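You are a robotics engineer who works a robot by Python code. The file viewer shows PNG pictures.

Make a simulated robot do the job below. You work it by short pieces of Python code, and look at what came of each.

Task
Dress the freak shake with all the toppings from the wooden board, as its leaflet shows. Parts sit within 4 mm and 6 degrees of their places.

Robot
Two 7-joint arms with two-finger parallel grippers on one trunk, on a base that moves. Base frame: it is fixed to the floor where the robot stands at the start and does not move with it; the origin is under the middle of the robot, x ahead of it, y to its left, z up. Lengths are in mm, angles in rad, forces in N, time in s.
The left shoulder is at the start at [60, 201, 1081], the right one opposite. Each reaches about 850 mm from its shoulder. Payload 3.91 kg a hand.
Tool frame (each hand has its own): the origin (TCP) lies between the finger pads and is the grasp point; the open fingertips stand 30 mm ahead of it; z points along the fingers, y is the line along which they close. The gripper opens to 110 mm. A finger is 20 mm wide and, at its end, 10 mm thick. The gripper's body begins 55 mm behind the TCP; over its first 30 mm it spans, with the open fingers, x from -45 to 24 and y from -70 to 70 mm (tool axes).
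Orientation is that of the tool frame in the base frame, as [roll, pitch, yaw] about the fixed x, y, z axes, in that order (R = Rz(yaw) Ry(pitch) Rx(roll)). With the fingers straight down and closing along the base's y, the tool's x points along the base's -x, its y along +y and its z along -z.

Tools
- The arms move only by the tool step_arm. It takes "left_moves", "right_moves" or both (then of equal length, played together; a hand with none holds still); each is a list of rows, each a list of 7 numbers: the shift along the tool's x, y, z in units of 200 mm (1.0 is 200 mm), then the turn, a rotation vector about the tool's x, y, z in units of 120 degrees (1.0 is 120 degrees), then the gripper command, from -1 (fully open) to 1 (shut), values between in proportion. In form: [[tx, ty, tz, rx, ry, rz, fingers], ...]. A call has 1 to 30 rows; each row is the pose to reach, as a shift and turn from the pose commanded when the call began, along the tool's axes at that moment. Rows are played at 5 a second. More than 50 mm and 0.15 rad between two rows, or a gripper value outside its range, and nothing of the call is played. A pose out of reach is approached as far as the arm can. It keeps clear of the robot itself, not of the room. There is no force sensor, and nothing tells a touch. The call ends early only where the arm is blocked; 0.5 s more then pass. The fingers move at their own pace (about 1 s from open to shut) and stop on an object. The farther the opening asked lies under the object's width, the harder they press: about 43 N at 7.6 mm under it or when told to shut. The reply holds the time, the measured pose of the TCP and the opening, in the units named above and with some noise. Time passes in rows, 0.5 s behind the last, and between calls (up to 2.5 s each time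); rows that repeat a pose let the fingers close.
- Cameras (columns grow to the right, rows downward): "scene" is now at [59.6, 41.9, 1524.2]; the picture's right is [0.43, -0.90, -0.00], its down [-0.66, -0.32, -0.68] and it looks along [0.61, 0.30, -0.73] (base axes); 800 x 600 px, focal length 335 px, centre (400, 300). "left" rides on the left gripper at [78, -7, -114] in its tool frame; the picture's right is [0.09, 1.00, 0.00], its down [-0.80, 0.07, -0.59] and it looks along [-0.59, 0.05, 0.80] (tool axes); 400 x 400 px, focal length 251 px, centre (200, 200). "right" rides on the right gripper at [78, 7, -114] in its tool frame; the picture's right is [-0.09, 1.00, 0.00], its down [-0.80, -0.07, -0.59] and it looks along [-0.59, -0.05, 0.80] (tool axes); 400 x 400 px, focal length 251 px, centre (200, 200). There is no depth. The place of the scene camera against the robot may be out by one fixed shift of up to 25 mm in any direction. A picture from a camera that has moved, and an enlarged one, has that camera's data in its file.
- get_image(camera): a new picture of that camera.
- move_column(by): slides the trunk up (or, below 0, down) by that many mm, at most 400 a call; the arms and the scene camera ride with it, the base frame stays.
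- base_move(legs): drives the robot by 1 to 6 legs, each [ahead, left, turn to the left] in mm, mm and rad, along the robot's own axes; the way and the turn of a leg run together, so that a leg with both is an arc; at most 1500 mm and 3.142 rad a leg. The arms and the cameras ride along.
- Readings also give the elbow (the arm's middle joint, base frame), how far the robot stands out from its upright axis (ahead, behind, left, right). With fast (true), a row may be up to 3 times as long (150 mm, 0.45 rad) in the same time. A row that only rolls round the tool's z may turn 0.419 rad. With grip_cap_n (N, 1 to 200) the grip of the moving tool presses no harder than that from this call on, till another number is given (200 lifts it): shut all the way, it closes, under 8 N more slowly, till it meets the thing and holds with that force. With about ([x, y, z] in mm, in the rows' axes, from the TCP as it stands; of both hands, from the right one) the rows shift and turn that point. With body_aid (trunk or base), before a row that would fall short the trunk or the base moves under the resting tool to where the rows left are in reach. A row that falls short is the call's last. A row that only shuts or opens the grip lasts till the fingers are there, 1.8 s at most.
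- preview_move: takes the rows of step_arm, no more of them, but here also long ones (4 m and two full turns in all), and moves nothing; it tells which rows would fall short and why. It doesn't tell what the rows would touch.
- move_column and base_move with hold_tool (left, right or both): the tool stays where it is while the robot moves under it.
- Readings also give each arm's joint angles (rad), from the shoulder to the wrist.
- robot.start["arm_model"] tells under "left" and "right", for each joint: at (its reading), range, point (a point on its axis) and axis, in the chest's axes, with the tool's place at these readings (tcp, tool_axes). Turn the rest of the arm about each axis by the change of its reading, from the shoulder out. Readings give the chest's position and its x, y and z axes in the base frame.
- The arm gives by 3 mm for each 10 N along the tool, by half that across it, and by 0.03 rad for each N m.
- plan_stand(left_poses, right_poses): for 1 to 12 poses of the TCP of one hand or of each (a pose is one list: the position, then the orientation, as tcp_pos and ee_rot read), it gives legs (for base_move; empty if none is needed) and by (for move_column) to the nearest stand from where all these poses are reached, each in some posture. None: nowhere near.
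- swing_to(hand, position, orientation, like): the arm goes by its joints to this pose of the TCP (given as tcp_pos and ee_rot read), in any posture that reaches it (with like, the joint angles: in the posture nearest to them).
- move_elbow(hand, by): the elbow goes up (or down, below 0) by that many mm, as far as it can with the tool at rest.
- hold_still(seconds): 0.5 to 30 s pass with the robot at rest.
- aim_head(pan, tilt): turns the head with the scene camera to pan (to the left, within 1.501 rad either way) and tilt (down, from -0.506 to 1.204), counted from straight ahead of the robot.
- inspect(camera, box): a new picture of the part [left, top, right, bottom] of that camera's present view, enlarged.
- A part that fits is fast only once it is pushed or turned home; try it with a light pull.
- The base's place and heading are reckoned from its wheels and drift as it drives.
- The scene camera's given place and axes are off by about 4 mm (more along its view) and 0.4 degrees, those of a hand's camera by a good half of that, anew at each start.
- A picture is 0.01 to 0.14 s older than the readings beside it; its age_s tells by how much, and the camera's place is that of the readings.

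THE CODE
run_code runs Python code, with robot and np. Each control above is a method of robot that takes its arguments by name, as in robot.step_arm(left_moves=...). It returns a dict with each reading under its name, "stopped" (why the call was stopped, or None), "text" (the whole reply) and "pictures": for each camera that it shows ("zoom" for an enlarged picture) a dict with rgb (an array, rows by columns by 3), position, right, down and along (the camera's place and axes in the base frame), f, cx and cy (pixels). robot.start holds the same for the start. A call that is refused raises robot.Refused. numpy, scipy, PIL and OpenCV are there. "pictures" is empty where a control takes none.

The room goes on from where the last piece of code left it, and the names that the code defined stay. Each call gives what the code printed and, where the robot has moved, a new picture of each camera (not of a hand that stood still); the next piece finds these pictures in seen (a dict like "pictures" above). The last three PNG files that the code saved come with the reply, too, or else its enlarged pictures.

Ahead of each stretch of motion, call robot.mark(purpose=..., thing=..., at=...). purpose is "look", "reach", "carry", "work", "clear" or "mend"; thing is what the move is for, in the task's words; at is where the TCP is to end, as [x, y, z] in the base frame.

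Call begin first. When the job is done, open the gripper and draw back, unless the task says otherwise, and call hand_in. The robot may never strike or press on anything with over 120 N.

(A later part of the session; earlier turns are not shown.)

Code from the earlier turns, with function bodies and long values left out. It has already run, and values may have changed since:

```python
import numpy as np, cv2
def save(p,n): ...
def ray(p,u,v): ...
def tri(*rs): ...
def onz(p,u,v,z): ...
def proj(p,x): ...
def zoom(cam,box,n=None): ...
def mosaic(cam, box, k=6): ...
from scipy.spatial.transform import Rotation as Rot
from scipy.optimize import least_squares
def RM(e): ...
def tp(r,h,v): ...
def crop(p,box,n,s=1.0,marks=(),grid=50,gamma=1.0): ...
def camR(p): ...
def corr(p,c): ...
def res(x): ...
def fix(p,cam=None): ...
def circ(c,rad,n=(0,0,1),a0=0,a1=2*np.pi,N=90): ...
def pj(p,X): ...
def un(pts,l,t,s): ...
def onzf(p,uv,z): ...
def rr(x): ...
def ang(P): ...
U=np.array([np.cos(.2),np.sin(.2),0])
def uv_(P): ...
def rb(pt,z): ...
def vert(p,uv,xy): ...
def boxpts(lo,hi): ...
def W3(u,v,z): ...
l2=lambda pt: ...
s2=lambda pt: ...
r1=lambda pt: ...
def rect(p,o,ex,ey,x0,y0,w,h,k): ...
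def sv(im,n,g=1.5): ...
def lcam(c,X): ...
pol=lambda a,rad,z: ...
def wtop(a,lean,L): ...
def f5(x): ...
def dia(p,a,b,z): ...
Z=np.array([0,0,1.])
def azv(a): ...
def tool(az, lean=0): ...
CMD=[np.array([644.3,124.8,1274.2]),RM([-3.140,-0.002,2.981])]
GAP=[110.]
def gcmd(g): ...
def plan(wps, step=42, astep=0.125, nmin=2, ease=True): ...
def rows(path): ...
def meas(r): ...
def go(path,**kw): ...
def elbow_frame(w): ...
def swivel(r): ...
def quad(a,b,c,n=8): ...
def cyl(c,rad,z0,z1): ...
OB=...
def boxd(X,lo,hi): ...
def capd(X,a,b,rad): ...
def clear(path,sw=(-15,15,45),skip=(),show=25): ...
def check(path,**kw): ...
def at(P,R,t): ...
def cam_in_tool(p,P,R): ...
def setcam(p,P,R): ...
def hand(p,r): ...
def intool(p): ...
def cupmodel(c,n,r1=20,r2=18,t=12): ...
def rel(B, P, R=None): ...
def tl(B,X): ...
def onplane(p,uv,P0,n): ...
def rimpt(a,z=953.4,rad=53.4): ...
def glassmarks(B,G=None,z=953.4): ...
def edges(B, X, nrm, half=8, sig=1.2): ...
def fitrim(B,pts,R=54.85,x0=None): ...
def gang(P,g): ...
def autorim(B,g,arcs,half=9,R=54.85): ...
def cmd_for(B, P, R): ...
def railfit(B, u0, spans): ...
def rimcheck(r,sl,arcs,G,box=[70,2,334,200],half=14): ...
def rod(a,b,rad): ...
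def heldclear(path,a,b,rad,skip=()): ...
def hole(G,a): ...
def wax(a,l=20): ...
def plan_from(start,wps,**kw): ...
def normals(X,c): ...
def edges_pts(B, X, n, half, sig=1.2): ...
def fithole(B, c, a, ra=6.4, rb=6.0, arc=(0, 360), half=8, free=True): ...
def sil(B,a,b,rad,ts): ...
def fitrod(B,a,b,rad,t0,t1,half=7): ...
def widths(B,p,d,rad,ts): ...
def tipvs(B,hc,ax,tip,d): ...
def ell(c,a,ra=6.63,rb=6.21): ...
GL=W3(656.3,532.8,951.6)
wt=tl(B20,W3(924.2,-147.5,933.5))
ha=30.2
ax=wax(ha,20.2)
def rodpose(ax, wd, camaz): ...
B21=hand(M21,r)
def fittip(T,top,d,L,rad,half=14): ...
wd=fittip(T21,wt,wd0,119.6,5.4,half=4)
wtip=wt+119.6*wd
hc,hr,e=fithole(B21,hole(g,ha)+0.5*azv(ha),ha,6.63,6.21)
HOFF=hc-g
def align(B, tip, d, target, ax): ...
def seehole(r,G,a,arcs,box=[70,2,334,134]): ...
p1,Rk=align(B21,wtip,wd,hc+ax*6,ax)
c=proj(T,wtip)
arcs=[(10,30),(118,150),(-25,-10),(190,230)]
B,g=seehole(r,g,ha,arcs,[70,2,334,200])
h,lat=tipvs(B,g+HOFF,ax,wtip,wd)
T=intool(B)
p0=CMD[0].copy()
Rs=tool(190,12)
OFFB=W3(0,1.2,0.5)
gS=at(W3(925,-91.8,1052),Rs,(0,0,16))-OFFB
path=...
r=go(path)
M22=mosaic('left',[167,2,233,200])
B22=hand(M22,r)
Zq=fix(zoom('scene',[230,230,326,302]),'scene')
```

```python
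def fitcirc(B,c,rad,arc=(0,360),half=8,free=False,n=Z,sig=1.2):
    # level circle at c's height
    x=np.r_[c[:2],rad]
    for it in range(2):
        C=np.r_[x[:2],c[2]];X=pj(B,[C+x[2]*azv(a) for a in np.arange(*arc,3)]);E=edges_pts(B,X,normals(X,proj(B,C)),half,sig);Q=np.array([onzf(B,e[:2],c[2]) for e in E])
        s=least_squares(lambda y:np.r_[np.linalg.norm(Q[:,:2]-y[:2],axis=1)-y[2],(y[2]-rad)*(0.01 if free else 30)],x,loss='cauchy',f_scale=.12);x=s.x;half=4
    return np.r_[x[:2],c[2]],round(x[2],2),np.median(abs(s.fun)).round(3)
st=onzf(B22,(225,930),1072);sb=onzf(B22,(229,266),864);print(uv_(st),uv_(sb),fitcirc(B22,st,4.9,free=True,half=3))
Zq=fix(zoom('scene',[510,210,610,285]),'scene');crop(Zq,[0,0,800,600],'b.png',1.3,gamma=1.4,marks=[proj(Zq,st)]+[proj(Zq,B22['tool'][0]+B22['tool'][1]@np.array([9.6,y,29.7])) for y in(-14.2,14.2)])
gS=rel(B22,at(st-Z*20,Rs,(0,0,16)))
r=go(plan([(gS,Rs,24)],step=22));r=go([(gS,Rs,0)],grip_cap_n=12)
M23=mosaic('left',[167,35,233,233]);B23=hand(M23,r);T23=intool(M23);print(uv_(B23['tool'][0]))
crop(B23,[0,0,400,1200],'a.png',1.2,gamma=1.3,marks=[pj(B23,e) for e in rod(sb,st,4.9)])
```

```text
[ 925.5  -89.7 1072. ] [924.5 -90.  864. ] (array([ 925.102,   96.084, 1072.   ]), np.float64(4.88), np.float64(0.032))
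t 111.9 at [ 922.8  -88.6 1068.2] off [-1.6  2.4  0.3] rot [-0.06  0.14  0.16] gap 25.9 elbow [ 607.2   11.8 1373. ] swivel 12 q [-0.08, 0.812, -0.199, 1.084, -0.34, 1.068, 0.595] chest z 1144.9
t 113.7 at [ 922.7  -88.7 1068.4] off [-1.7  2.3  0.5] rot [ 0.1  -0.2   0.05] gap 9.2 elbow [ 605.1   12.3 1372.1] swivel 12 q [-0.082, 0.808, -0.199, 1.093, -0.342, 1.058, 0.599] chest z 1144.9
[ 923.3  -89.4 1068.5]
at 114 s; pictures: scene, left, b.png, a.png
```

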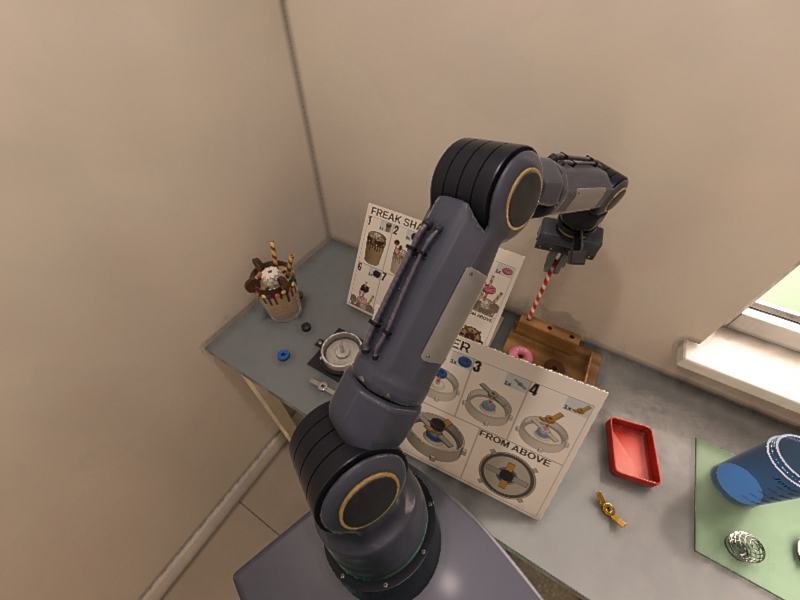

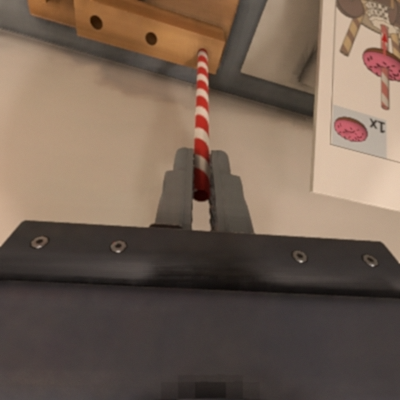

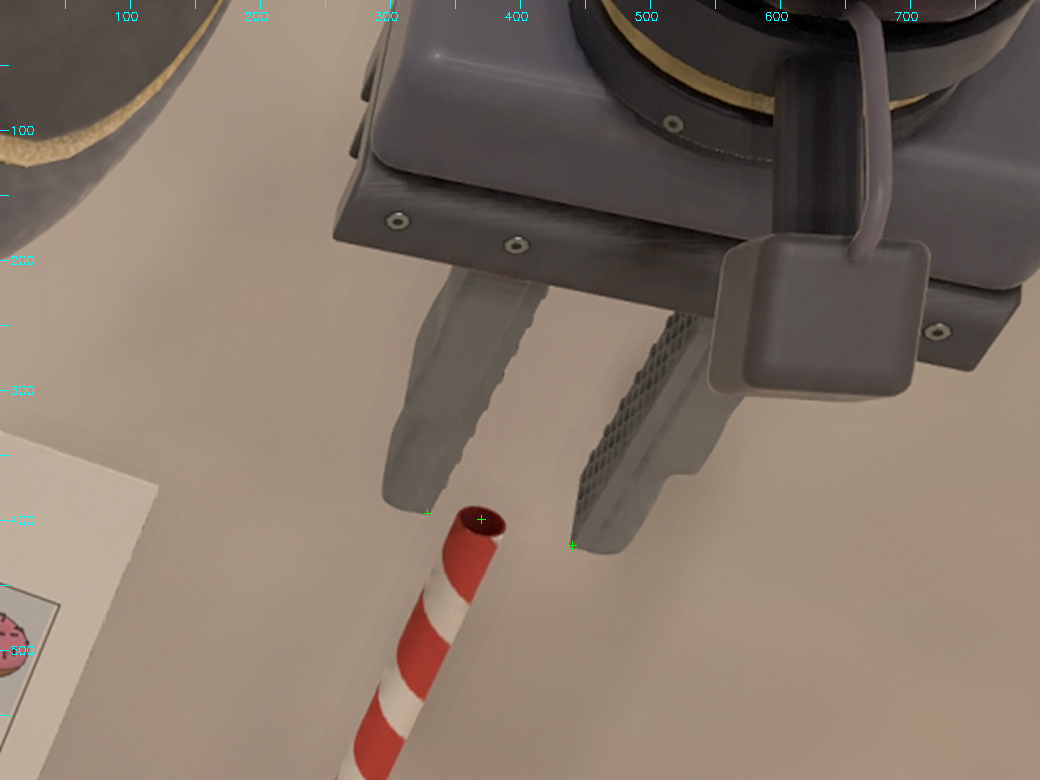

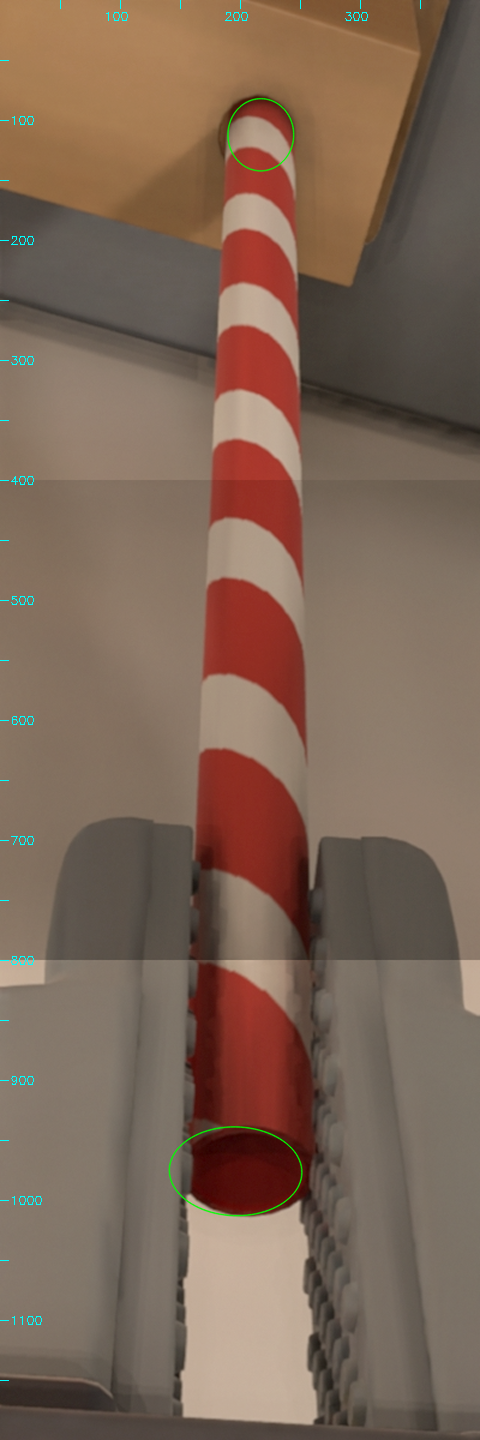

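```python
del OB['straw']
wt=tl(B23,st);wb=tl(B23,sb);wt[1]=0.1;wd=(wb-wt)/np.linalg.norm(wb-wt);wtip=wt+258*wd;print(wt,wd,wtip)
GL=W3(656.8,531.3,951.4);ax=Z.copy();OFFG=W3(0,1.8,1.2)
Rp=rodpose(ax,wd,235);tgt=at(GL+10.5*Z,Rp,wtip)-OFFG;g0=CMD[0].copy()
lift=[(g0+Z*k,Rs,0) for k in(10,27,50,76)]
path=lift+plan_from(lift[-1],[(W3(860,-100,1205),Rs,0),(W3(775,-20,1270),tool(200,12),0),(W3(690,330,1290),tool(228,12),0),(tgt+Z*66+azv(255)*60,Rp,0),(tgt+Z*55+azv(255)*6,Rp,0)],step=42,ease=False)+[(tgt+Z*k,Rp,0) for k in(38,26,20)]
check(path+[(tgt-Z*k,Rp,0) for k in (20,60)],show=35);heldclear(path[3:],wt,wtip,5)
clear([(tgt-Z*146,Rp,26)],show=40)
```

```text
[-2.854  0.1   -2.936] [ 0.216 -0.002  0.976] [ 52.787  -0.49  248.992]
rows 28 wrist reach 615 {'wallB/body': (34.7, 1)}
every row is in reach
held {'block': (20.4, 0), 'glass': (21.2, 22)}
rows 1 wrist reach 543 {}
at 114 s; pictures: scene
```

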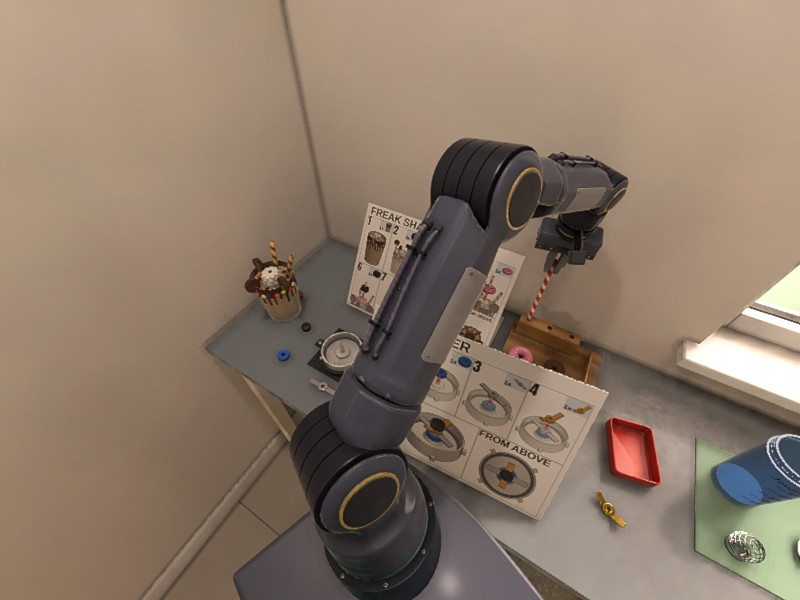

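```python
robot.mark(purpose='carry',thing='straw into the cream of the shake',at=list((tgt-Z*143).round(0)))
r=go(path)
M24=mosaic('left',[134,2,266,134]);B24=hand(M24,r);print('tool vs cmd',uv_(B24['tool'][0]-CMD[0]));T24=intool(M24)
crop(B24,[0,0,800,700],'a.png',1.6,gamma=1.3,marks=[pj(B24,circ(GL,54.85)),pj(B24,circ(GL+10.5*Z,5.8)),pj(T24,circ(wtip,4.9,wd))])
Zq=fix(zoom('scene',[225,190,345,310]),'scene');crop(Zq,[0,0,800,600],'b.png',1.3,gamma=1.4,grid=0)
```

```text
t 119.8 at [ 653.4  529.4 1234.7] off [-2.2  1.8 -0.5] rot [-0.22  0.08 -0.15] gap 9.2 elbow [ 515.3  200.8 1395.6] swivel -25 q [0.88, 0.442, -0.913, 0.77, 0.431, 1.496, -0.23] chest z 1145.2
tool vs cmd [-1.7  1.3  0. ]
at 120 s; pictures: scene, left, a.png, b.png
```

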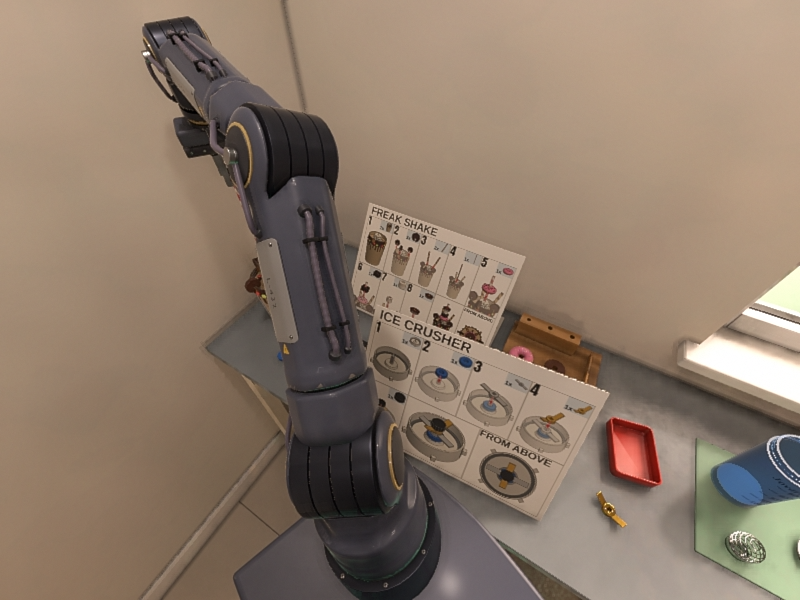

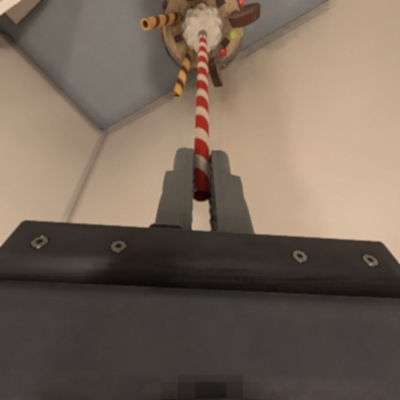

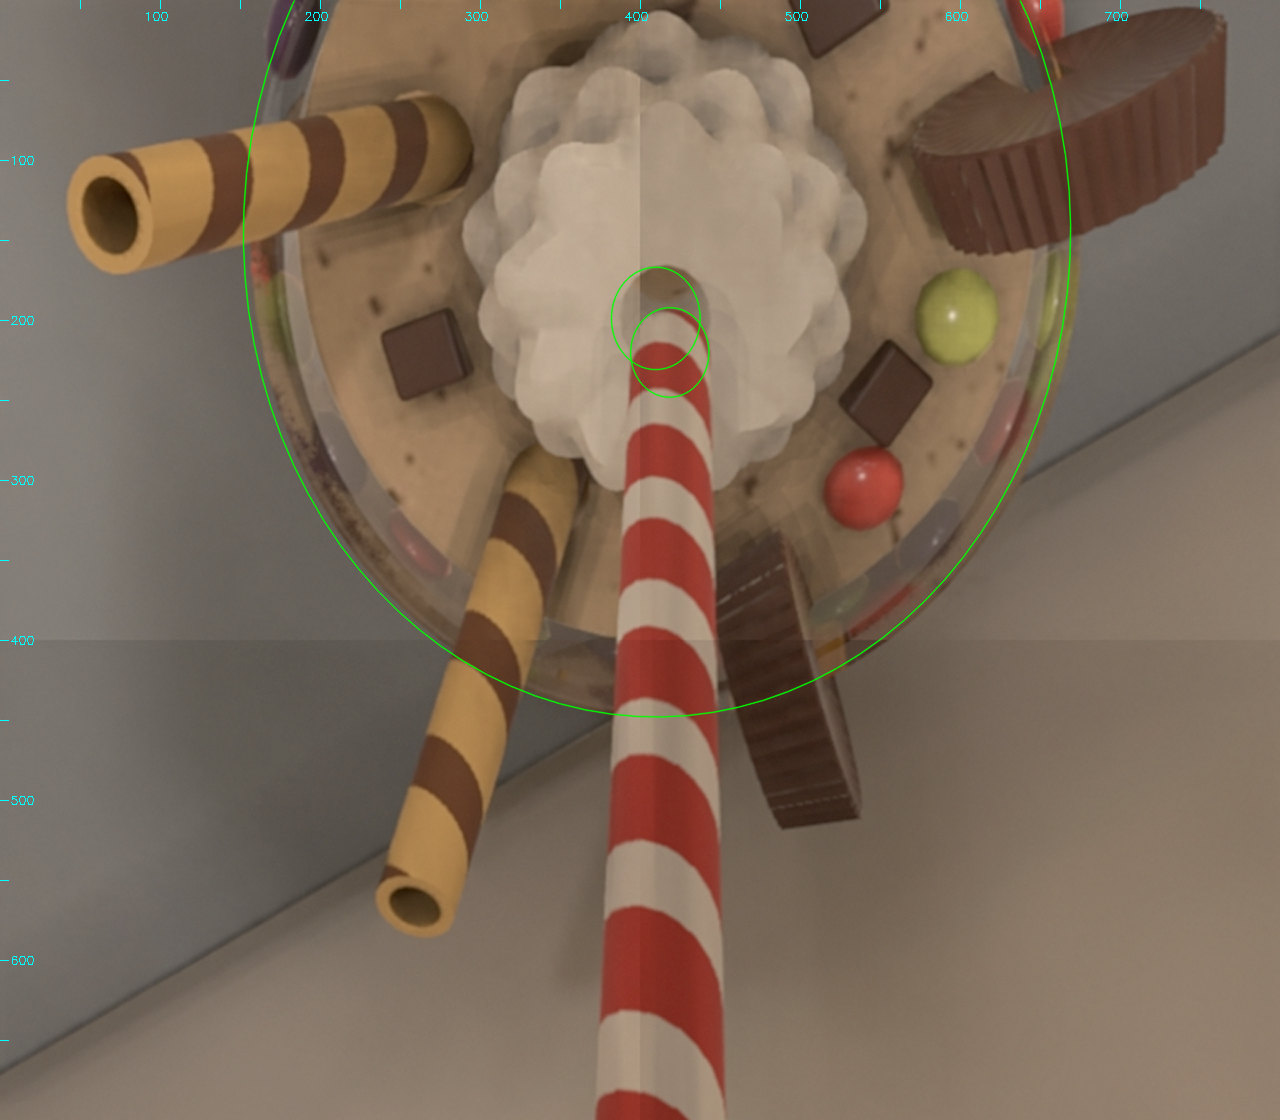

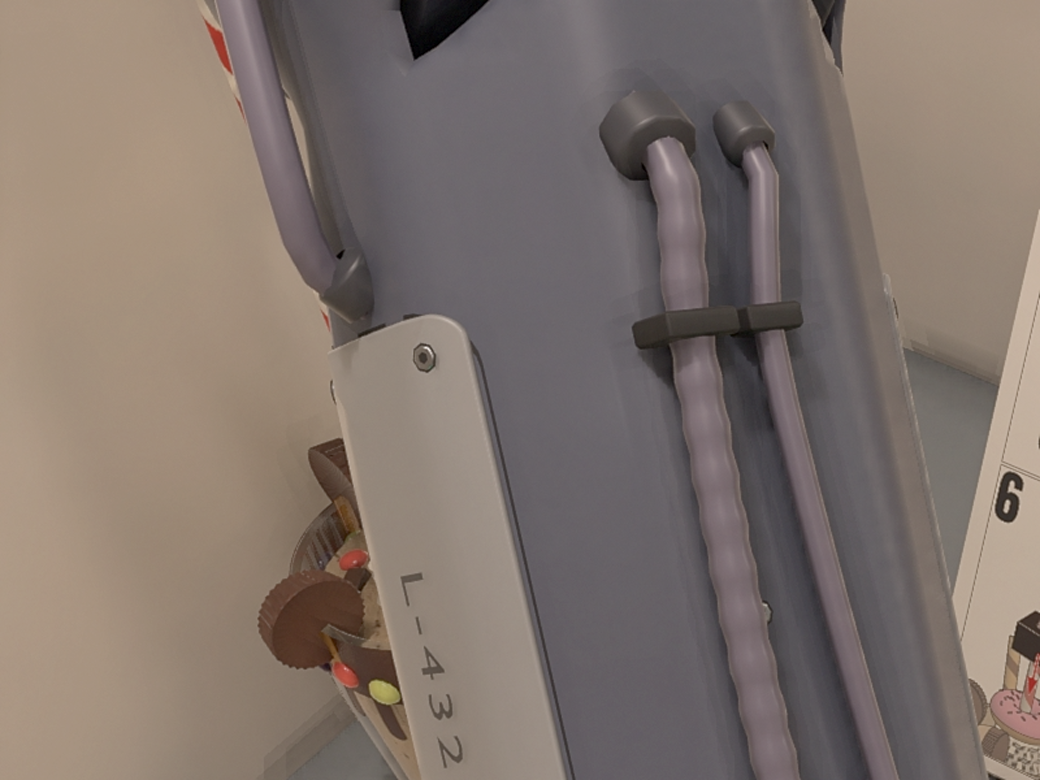

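```python
wd=fittip(T24,wt,wd,258,4.9,half=3);wtip=wt+258*wd
arcs=[(-35,15),(40,48),(100,150)]
g=autorim(B24,GL-1.2*azv(325),arcs,half=8)
hc,hr,e=fitcirc(B24,g+10.5*Z,5.8,arc=(150,330),half=4);print(uv_(hc),uv_(hc-g),e)
h,lat=tipvs(B24,g+10.5*Z,ax,wtip,wd)
p1,Rk=align(B24,wtip,wd,g+15.5*Z,ax)
r=go([(p1+Z*9,Rk,0),(p1+Z*3,Rk,0),(p1,Rk,0)])
def seecream(r,G,box=[134,2,266,134],half=10):
    B=hand(mosaic('left',box),r);g=autorim(B,G,arcs,half=half);return B,g
B,g=seecream(r,g);h,lat=tipvs(B,g+10.5*Z,ax,wtip,wd);T=intool(B)
c=proj(T,wtip);crop(B,[c[0]-80,c[1]-80,c[0]+80,c[1]+80],'a.png',6,gamma=1.3,marks=[pj(B,circ(g+10.5*Z,5.8)),pj(T,circ(wtip,4.9,wd))])
```

```text
tip [ 52.224  -1.072 249.113] 12.33 0.062
rim [655.5 531.4 952.9] n 74 mad 0.037
[655.5 531.4 963.4] [-0.   0.  10.5] 0.043
tip: along 17.32 off (u,v,z) [-0.27 -0.35  0.  ] | 0.45 tilt deg 0.07
t 120.7 at [ 654.8  529.2 1224.1] off [-1.3  0.9  1.2] rot [-0.22  0.01 -0.15] gap 9.2 elbow [ 517.4  201.  1392.6] swivel -25 q [0.867, 0.443, -0.911, 0.808, 0.426, 1.459, -0.232] chest z 1145.2
rim [655.6 531.  953. ] n 74 mad 0.037
tip: along 6.24 off (u,v,z) [ 0.89 -0.35  0.  ] | 0.95 tilt deg 0.05
at 121 s; pictures: scene, left, a.png
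```

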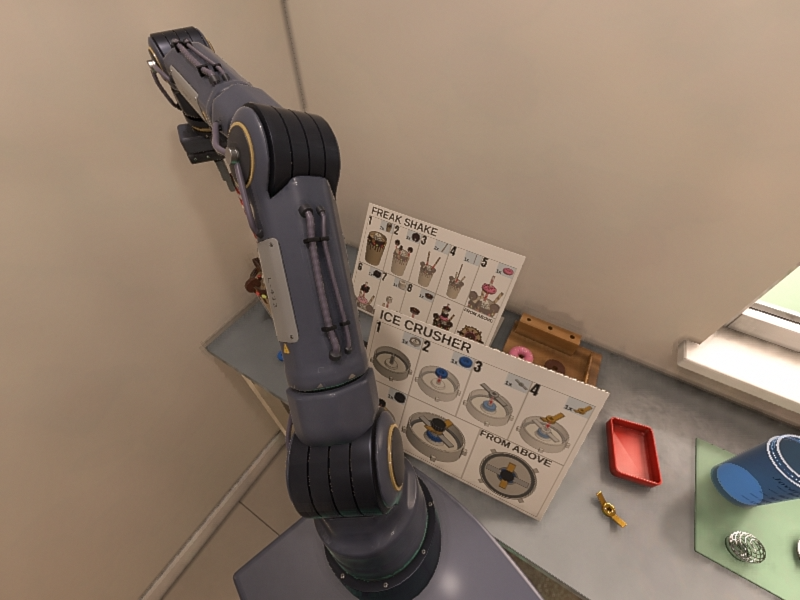

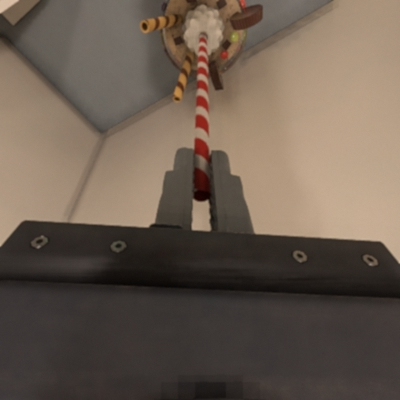

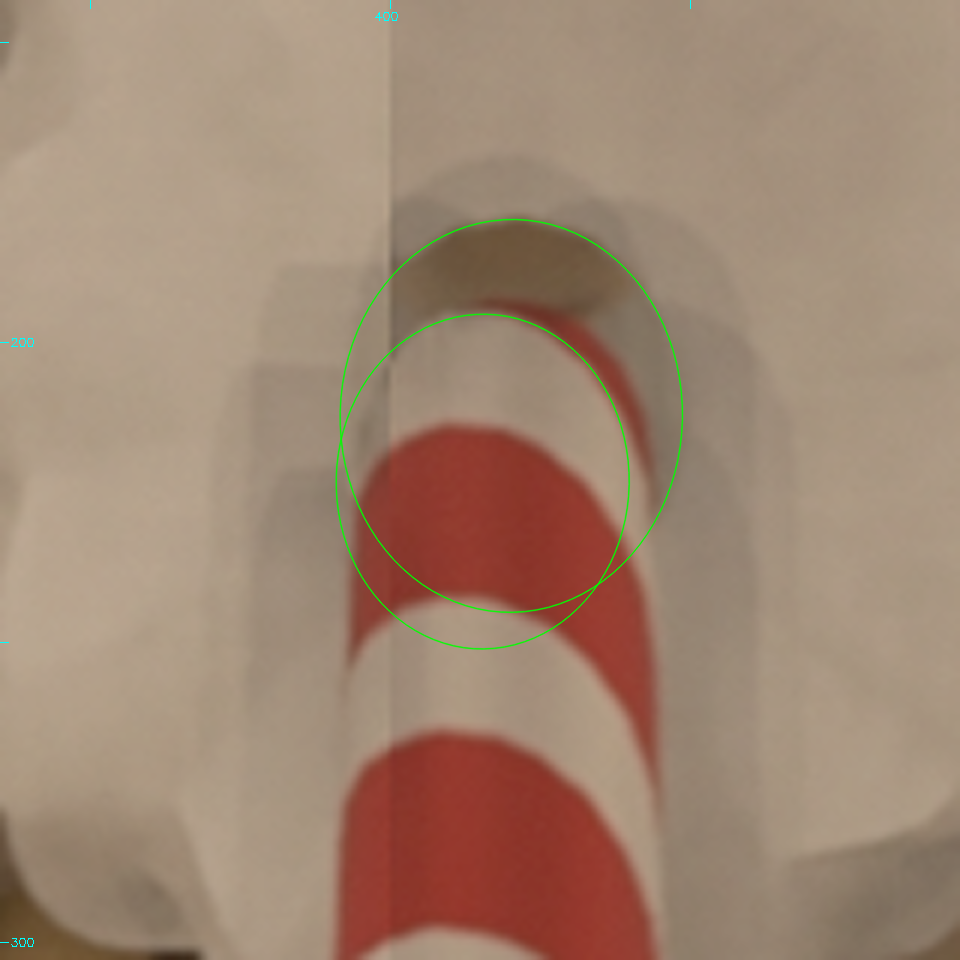

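```python
wtip=wtip+[0.44,0.68,-0.1];wd=(wtip-wt)/np.linalg.norm(wtip-wt)
h,lat=tipvs(B,g+10.5*Z,ax,wtip,wd)
p0=CMD[0]-lat*.8
r=go([(p0-Z*(h-k),Rk,0) for k in(3,0,-3.5)])
B,g=seecream(r,g);h,lat=tipvs(B,g+10.5*Z,ax,wtip,wd);T=intool(B)
c=proj(T,wtip);crop(B,[c[0]-80,c[1]-80,c[0]+80,c[1]+80],'a.png',6,gamma=1.3,marks=[pj(B,circ(g+10.5*Z,5.8)),pj(T,circ(wtip,4.9,wd))])
```

```text
tip: along 6.24 off (u,v,z) [ 0.07 -0.34  0.  ] | 0.34 tilt deg 0.15
t 121.6 at [ 654.8  528.8 1213.5] off [-1.2  0.2  0.3] rot [-0.22  0.01 -0.15] gap 9.2 elbow [ 519.5  203.1 1395. ] swivel -25 q [0.855, 0.442, -0.909, 0.846, 0.419, 1.424, -0.237] chest z 1145.2
rim [656.1 531.2 952.4] n 74 mad 0.047
tip: along -4.01 off (u,v,z) [-0.14 -0.42  0.  ] | 0.44 tilt deg 0.18
at 122 s; pictures: scene, left, a.png
```

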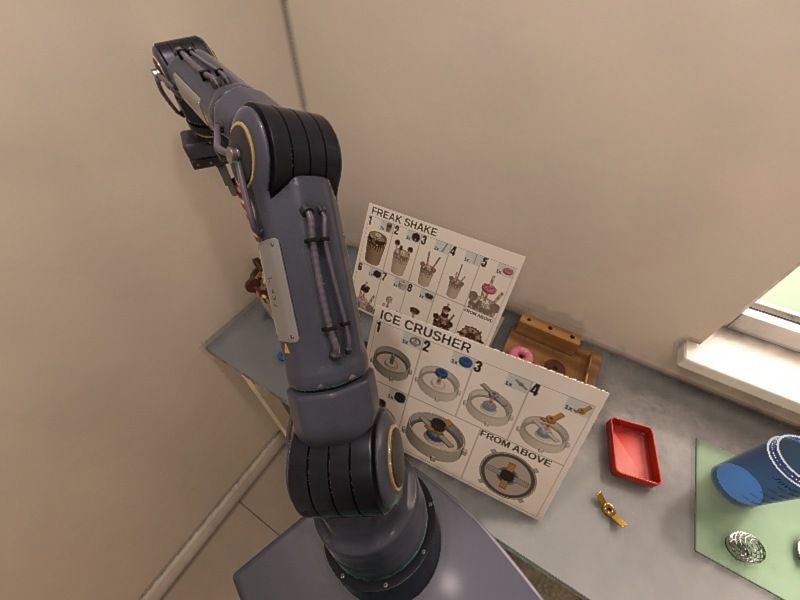

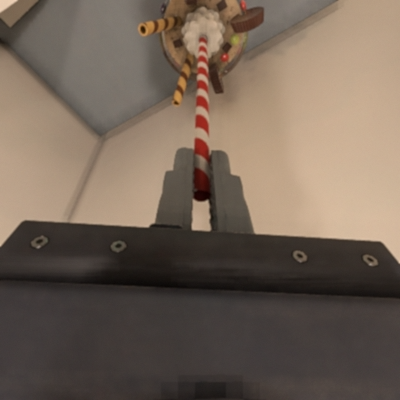

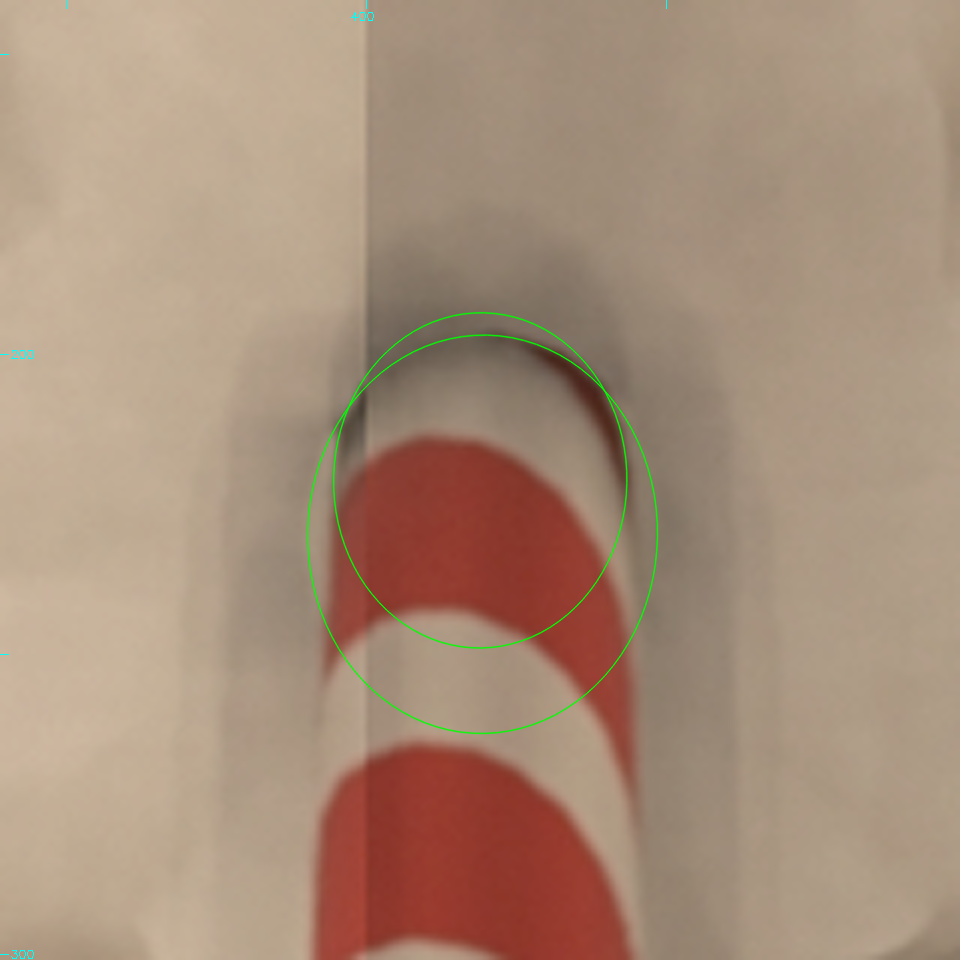

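```python
def axisvs(B,g):
    P,R=B['tool'];a=P+R@wt;d=R@wd;c=g+10.5*Z;t=(c[2]-a[2])/d[2];lat=a+t*d-c;h=(P+R@wtip-c)[2]
    print('depth',h.round(2),'off at hole',uv_(lat*10)/10,'tilt',uv_(d*573)[:2]/10);return h,lat
p0=CMD[0]-lat*.8
r=go([(p0-Z*(h-k),Rk,0) for k in(-10,-20,-33,-46,-59,-70)])
arcs=[(-30,15),(40,48),(100,150),(200,240)]
B,g=seecream(r,g,[101,2,299,134],14);h,lat=axisvs(B,g)
if h<-67 and np.linalg.norm(lat)<1.5:
    p0=CMD[0]-lat*.8
    r=go([(p0-Z*(h-k),Rk,0) for k in(-80,-93,-106,-119,-130,-137,-141)])
    B,g=seecream(r,g,[70,2,334,200],18);h,lat=axisvs(B,g)
T=intool(B);crop(B,[0,0,1600,1200],'a.png',.8,gamma=1.3,marks=[pj(B,circ(g+10.5*Z,5.8)),pj(B,circ(g,54.85))]+sil(T,wt,wtip,4.9,[0,110]))
```

```text
t 123.6 at [ 654.9  529.2 1147.6] off [-1.2  0.3  0.4] rot [-0.22  0.13 -0.15] gap 9.2 elbow [ 528.4  199.6 1387.8] swivel -24 q [0.822, 0.48, -0.925, 1.025, 0.454, 1.237, -0.288] chest z 1145.0
rim [656.4 530.6 952.4] n 75 mad 0.04
depth -69.44 off at hole [-0.03 -0.01  0.  ] tilt [-0.15 -0.01]
t 125.3 at [ 655.1  528.7 1075.8] off [-1.1 -0.2  0.2] rot [-0.22  0.13 -0.15] gap 9.2 elbow [ 540.   206.5 1369.4] swivel -24 q [0.848, 0.546, -0.874, 1.152, 0.499, 1.058, -0.333] chest z 1145.0
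rim [655.8 529.9 951.5] n 97 mad 0.031
depth -140.84 off at hole [ 0.73 -0.01  0.  ] tilt [-0.2  -0.02]
at 125 s; pictures: scene, left, a.png
```

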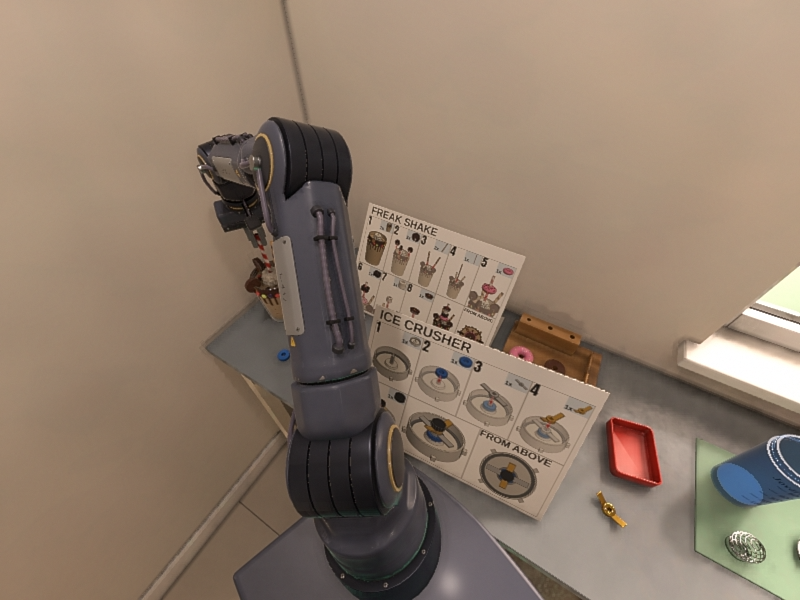

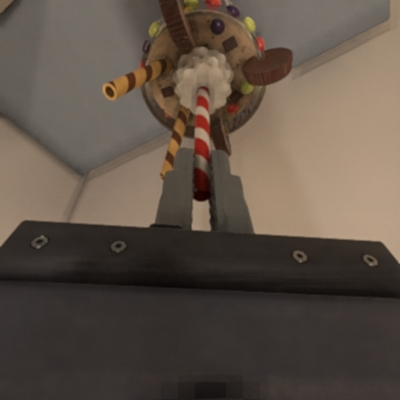

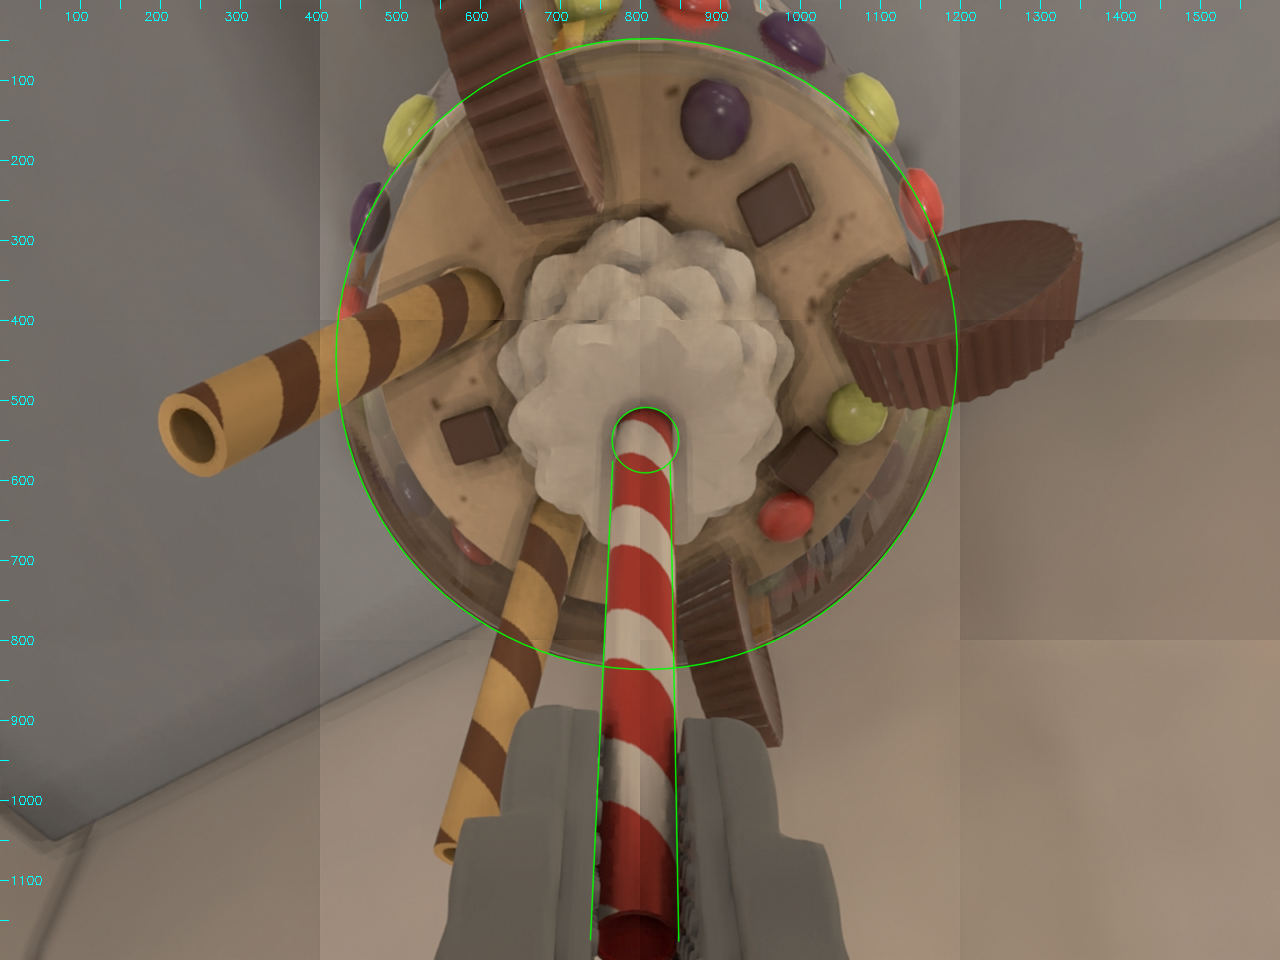

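```python
h0=h
r=go([(CMD[0]-lat*.6-Z*2,Rk,0),(CMD[0]-lat*.6-Z*4,Rk,0)])
B,g=seecream(r,g,[101,2,299,134],10);h,lat=axisvs(B,g)
if h<h0-3.2:
    h0=h;r=go([(CMD[0]-Z*3,Rk,0)]);B,g=seecream(r,g,[101,2,299,134],10);h,lat=axisvs(B,g)
print('top',uv_(B['tool'][0]+B['tool'][1]@wt))
```

```text
t 126.0 at [ 654.2  530.3 1072.8] off [-1.5  1.4  1.2] rot [-0.11  0.01 -0.15] gap 9.2 elbow [ 541.6  207.3 1370.6] swivel -24 q [0.857, 0.55, -0.869, 1.155, 0.506, 1.051, -0.34] chest z 1145.0
rim [656.  531.  951.5] n 91 mad 0.029
depth -144.18 off at hole [-0.21  0.75  0.  ] tilt [-0.09 -0.04]
t 127.4 at [ 654.4  529.9 1072.7] off [-1.3  1.   4.1] rot [-0.22  0.01 -0.15] gap 9.2 elbow [ 544.6  210.3 1370.6] swivel -25 q [0.855, 0.552, -0.869, 1.155, 0.504, 1.049, -0.339] chest z 1145.1
rim [656.1 530.9 952.3] n 91 mad 0.032
depth -144.23 off at hole [-0.06  0.48  0.  ] tilt [-0.16  0.1 ]
top [ 656.3  531.2 1076.6]
at 128 s; pictures: scene, left, 573_zoom.png, 574_zoom.png, 575_zoom.png
```

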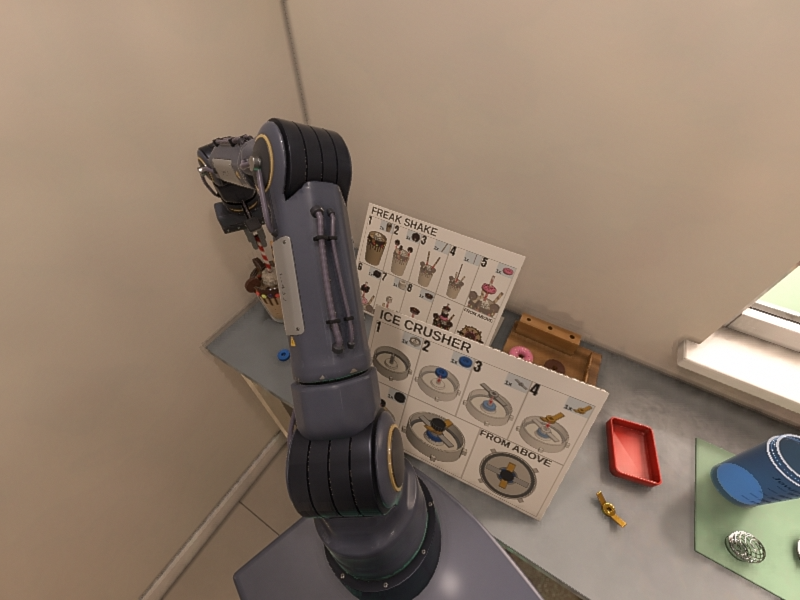

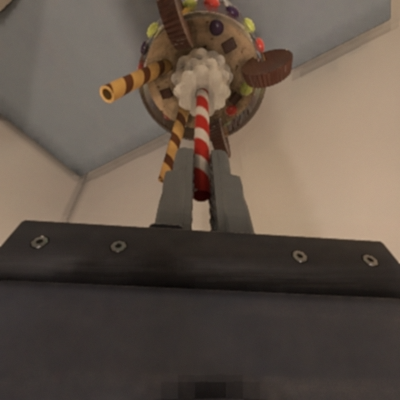

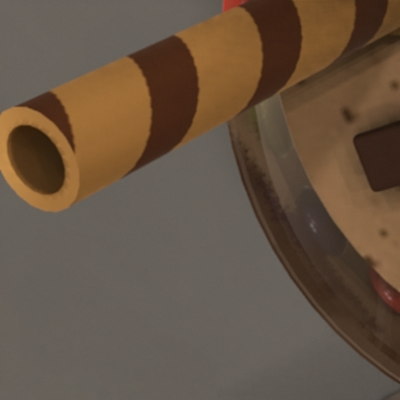

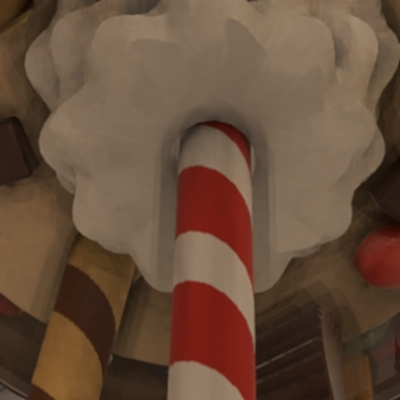

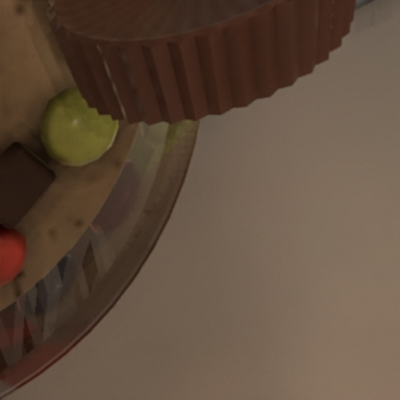

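```python
p0=CMD[0].copy()
robot.mark(purpose='clear',thing='straw',at=list((p0+Z*55).round(0)))
r=go([(p0+Z*3,Rk,26)]);p0=CMD[0].copy()
GL=W3(656.2,531.0,951.8)
OB['straw']=cyl(uv_(GL)[:2],4.9,962,1077)
OB['brownie']=np.vstack([quad((738.1,-126,z),(731.3,-92.1,z),(773.2,-118.1,z),3) for z in(822,830,838)])
Rd=tool(78,-28);dc=np.array([-2,0,24.]);OFFB=W3(-0.5,1.2,0.0)
gD=at(W3(832.6,-109,825.6),Rd,dc)-OFFB
path=plan([(p0+Z*50,Rk,30),(W3(700,380,1150),tool(205,4),50),(W3(790,-40,1130),tool(105,-16),70),(gD+Z*130,Rd,70),(gD+Z*45,Rd,70)],step=42)
check(path+[(gD,Rd,70)],show=35)
def ik(P,R,q0,sw):
    m=robot.start['arm_model']['left'];Rch=Rot.from_euler('z',-0.160).as_matrix();pc=np.array([249.7,-79.5,1145.0])
    def fk(q):
        Rr=np.eye(3);t=np.zeros(3);el=None
        for i in range(7):
            a=np.array(m['axis'][i]);p=np.array(m['point'][i])
            if i==3: el=Rr@p+t
            Ri=Rot.from_rotvec(a/np.linalg.norm(a)*(q[i]-m['at'][i])).as_matrix();t=t+Rr@(p-Ri@p);Rr=Rr@Ri
        return pc+Rch@(Rr@np.array(m['tcp'])+t),Rch@Rr@np.array(m['tool_axes']).T,pc+Rch@el
    c,h,up,lf,d=elbow_frame(P-205*R[:,2]);e=c+h*(up*np.cos(np.radians(sw))+lf*np.sin(np.radians(sw)))
    def f(q): p,Rr,el=fk(q);return np.r_[p-P,300*Rot.from_matrix(Rr.T@R).as_rotvec(),.1*(el-e)]
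    return least_squares(f,q0).x.round(2)
print('board',ik(gD,Rd,[-.2,1.1,-.2,1.2,-.5,1,-.7],10))
for az in(85,90,95):
    Rg=tool(az,-28)
    for z in(1100,986): print(az,z,[ik(at(W3(656,531,z),Rg,dc),Rg,[.9,.5,-.5,1.2,.3,.7,-2.7],sw) for sw in(-20,0)])
    clear([(at(W3(656,531,986),Rg,dc),Rg,70)]*1,show=0)
    keep=(CMD[0],CMD[1],GAP[0]);CMD[0],CMD[1],GAP[0]=at(W3(656,531,1000),Rg,dc),Rg,70;clear([(at(W3(656,531,986),Rg,dc),Rg,70)],show=25);CMD[0],CMD[1],GAP[0]=keep
```

```text
t 128.4 at [ 654.3  530.7 1072.7] off [-1.5  1.8  1.1] rot [-0.22  0.13 -0.15] gap 26.1 elbow [ 541.7  209.2 1370.3] swivel -24 q [0.857, 0.552, -0.869, 1.154, 0.503, 1.051, -0.339] chest z 1144.9
rows 30 wrist reach 561 {'block/finger': (22.6, 29), 'block/body': (34.9, 29), 'brownie/finger': (4.4, 29), 'donut/finger': (3.7, 29), 'board/finger': (2.6, 29), 'straw/finger': (8.0, 0)}
every row is in reach
board [-0.17  1.26 -0.19  1.21 -0.77  1.02 -0.78]
85 1100 [array([ 0.51,  0.43, -1.05,  1.35,  0.14,  0.77, -2.7 ]), array([ 0.97,  0.29, -0.35,  1.35, -0.36,  0.79, -2.38])]
85 986 [array([ 0.71,  0.57, -0.83,  1.46,  0.17,  0.49, -2.67]), array([ 1.1 ,  0.46, -0.22,  1.46, -0.51,  0.53, -2.18])]
rows 1 wrist reach 532 {}
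rows 1 wrist reach 486 {'glass/finger': (18.3, 0), 'cupF/finger': (6.1, 0), 'wafR/finger': (12.0, 0), 'wafL/finger': (13.9, 0), 'straw/body': (8.7, 0)}
90 1100 [array([ 0.52,  0.44, -1.03,  1.32,  0.08,  0.8 , -2.56]), array([ 0.95,  0.31, -0.35,  1.32, -0.4 ,  0.84, -2.26])]
90 986 [array([ 0.71,  0.59, -0.83,  1.43,  0.08,  0.53, -2.5 ]), array([ 1.08,  0.48, -0.23,  1.43, -0.55,  0.58, -2.06])]
rows 1 wrist reach 536 {}
rows 1 wrist reach 491 {'glass/finger': (18.2, 0), 'cupF/finger': (8.0, 0), 'wafR/finger': (15.2, 0), 'wafL/finger': (10.1, 0), 'straw/body': (8.8, 0)}
95 1100 [array([ 0.54,  0.46, -1.01,  1.29,  0.02,  0.84, -2.43]), array([ 0.95,  0.33, -0.34,  1.29, -0.43,  0.89, -2.15])]
95 986 [array([ 0.71,  0.6 , -0.82,  1.4 ,  0.01,  0.57, -2.35]), array([ 1.07,  0.49, -0.23,  1.4 , -0.58,  0.64, -1.96])]
rows 1 wrist reach 540 {}
rows 1 wrist reach 497 {'glass/finger': (18.2, 0), 'cupF/finger': (9.8, 0), 'wafR/finger': (18.1, 0), 'wafL/finger': (6.5, 0), 'straw/body': (8.7, 0)}
at 129 s; pictures: scene, left
```

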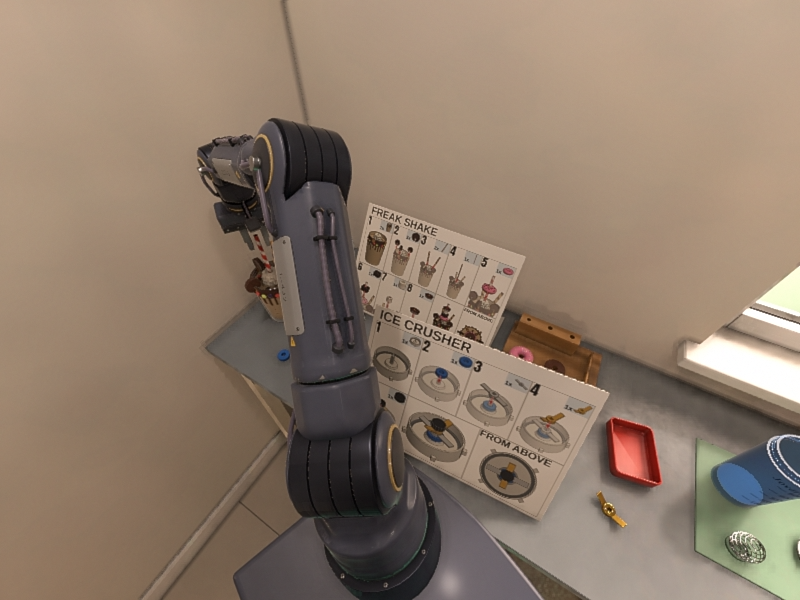

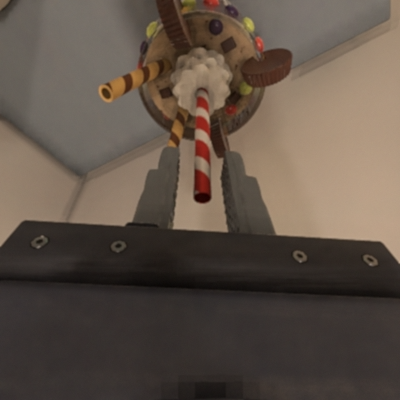

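```python
Rd=tool(70,-28);gD=at(W3(832.6,-109,825.6),Rd,dc)-OFFB
path=plan([(p0+Z*50,Rk,30),(W3(700,380,1150),tool(203,4),50),(W3(790,-40,1130),tool(100,-16),70),(gD+Z*130,Rd,70),(gD+Z*40,Rd,70)],step=45,astep=.135)
check(path+[(gD,Rd,70)],show=35)
robot.mark(purpose='reach',thing='donut',at=list(gD.round(0)))
r=go(path)
M25=mosaic('left',[101,68,299,266]);B25=hand(M25,r);print(uv_(B25['tool'][0]-CMD[0]))
D=W3(832.6,-109,825.6)
crop(B25,[0,0,1200,1000],'a.png',1.1,gamma=1.2,marks=[pj(B25,circ(D,30)),pj(B25,circ(D,6.6))])
Zq=fix(zoom('scene',[215,215,335,305]),'scene');crop(Zq,[0,0,800,600],'b.png',1.3,gamma=1.4,grid=0)
```

```text
rows 28 wrist reach 561 {'block/finger': (23.6, 27), 'brownie/finger': (5.6, 27), 'donut/finger': (3.6, 27), 'cup/finger': (31.7, 27), 'board/finger': (2.5, 27), 'straw/finger': (8.1, 0)}
every row is in reach
t 135.4 at [ 828.8 -117.1  887.5] off [-1.1  2.  -0.2] rot [0.19 0.19 0.04] gap 70.3 elbow [ 615.7 -100.5 1303.4] swivel 1 q [-0.3, 1.159, -0.349, 1.335, -0.658, 0.929, -0.953] chest z 1144.9
[-0.6  4.1  0.1]
at 135 s; pictures: scene, left, a.png, b.png
```

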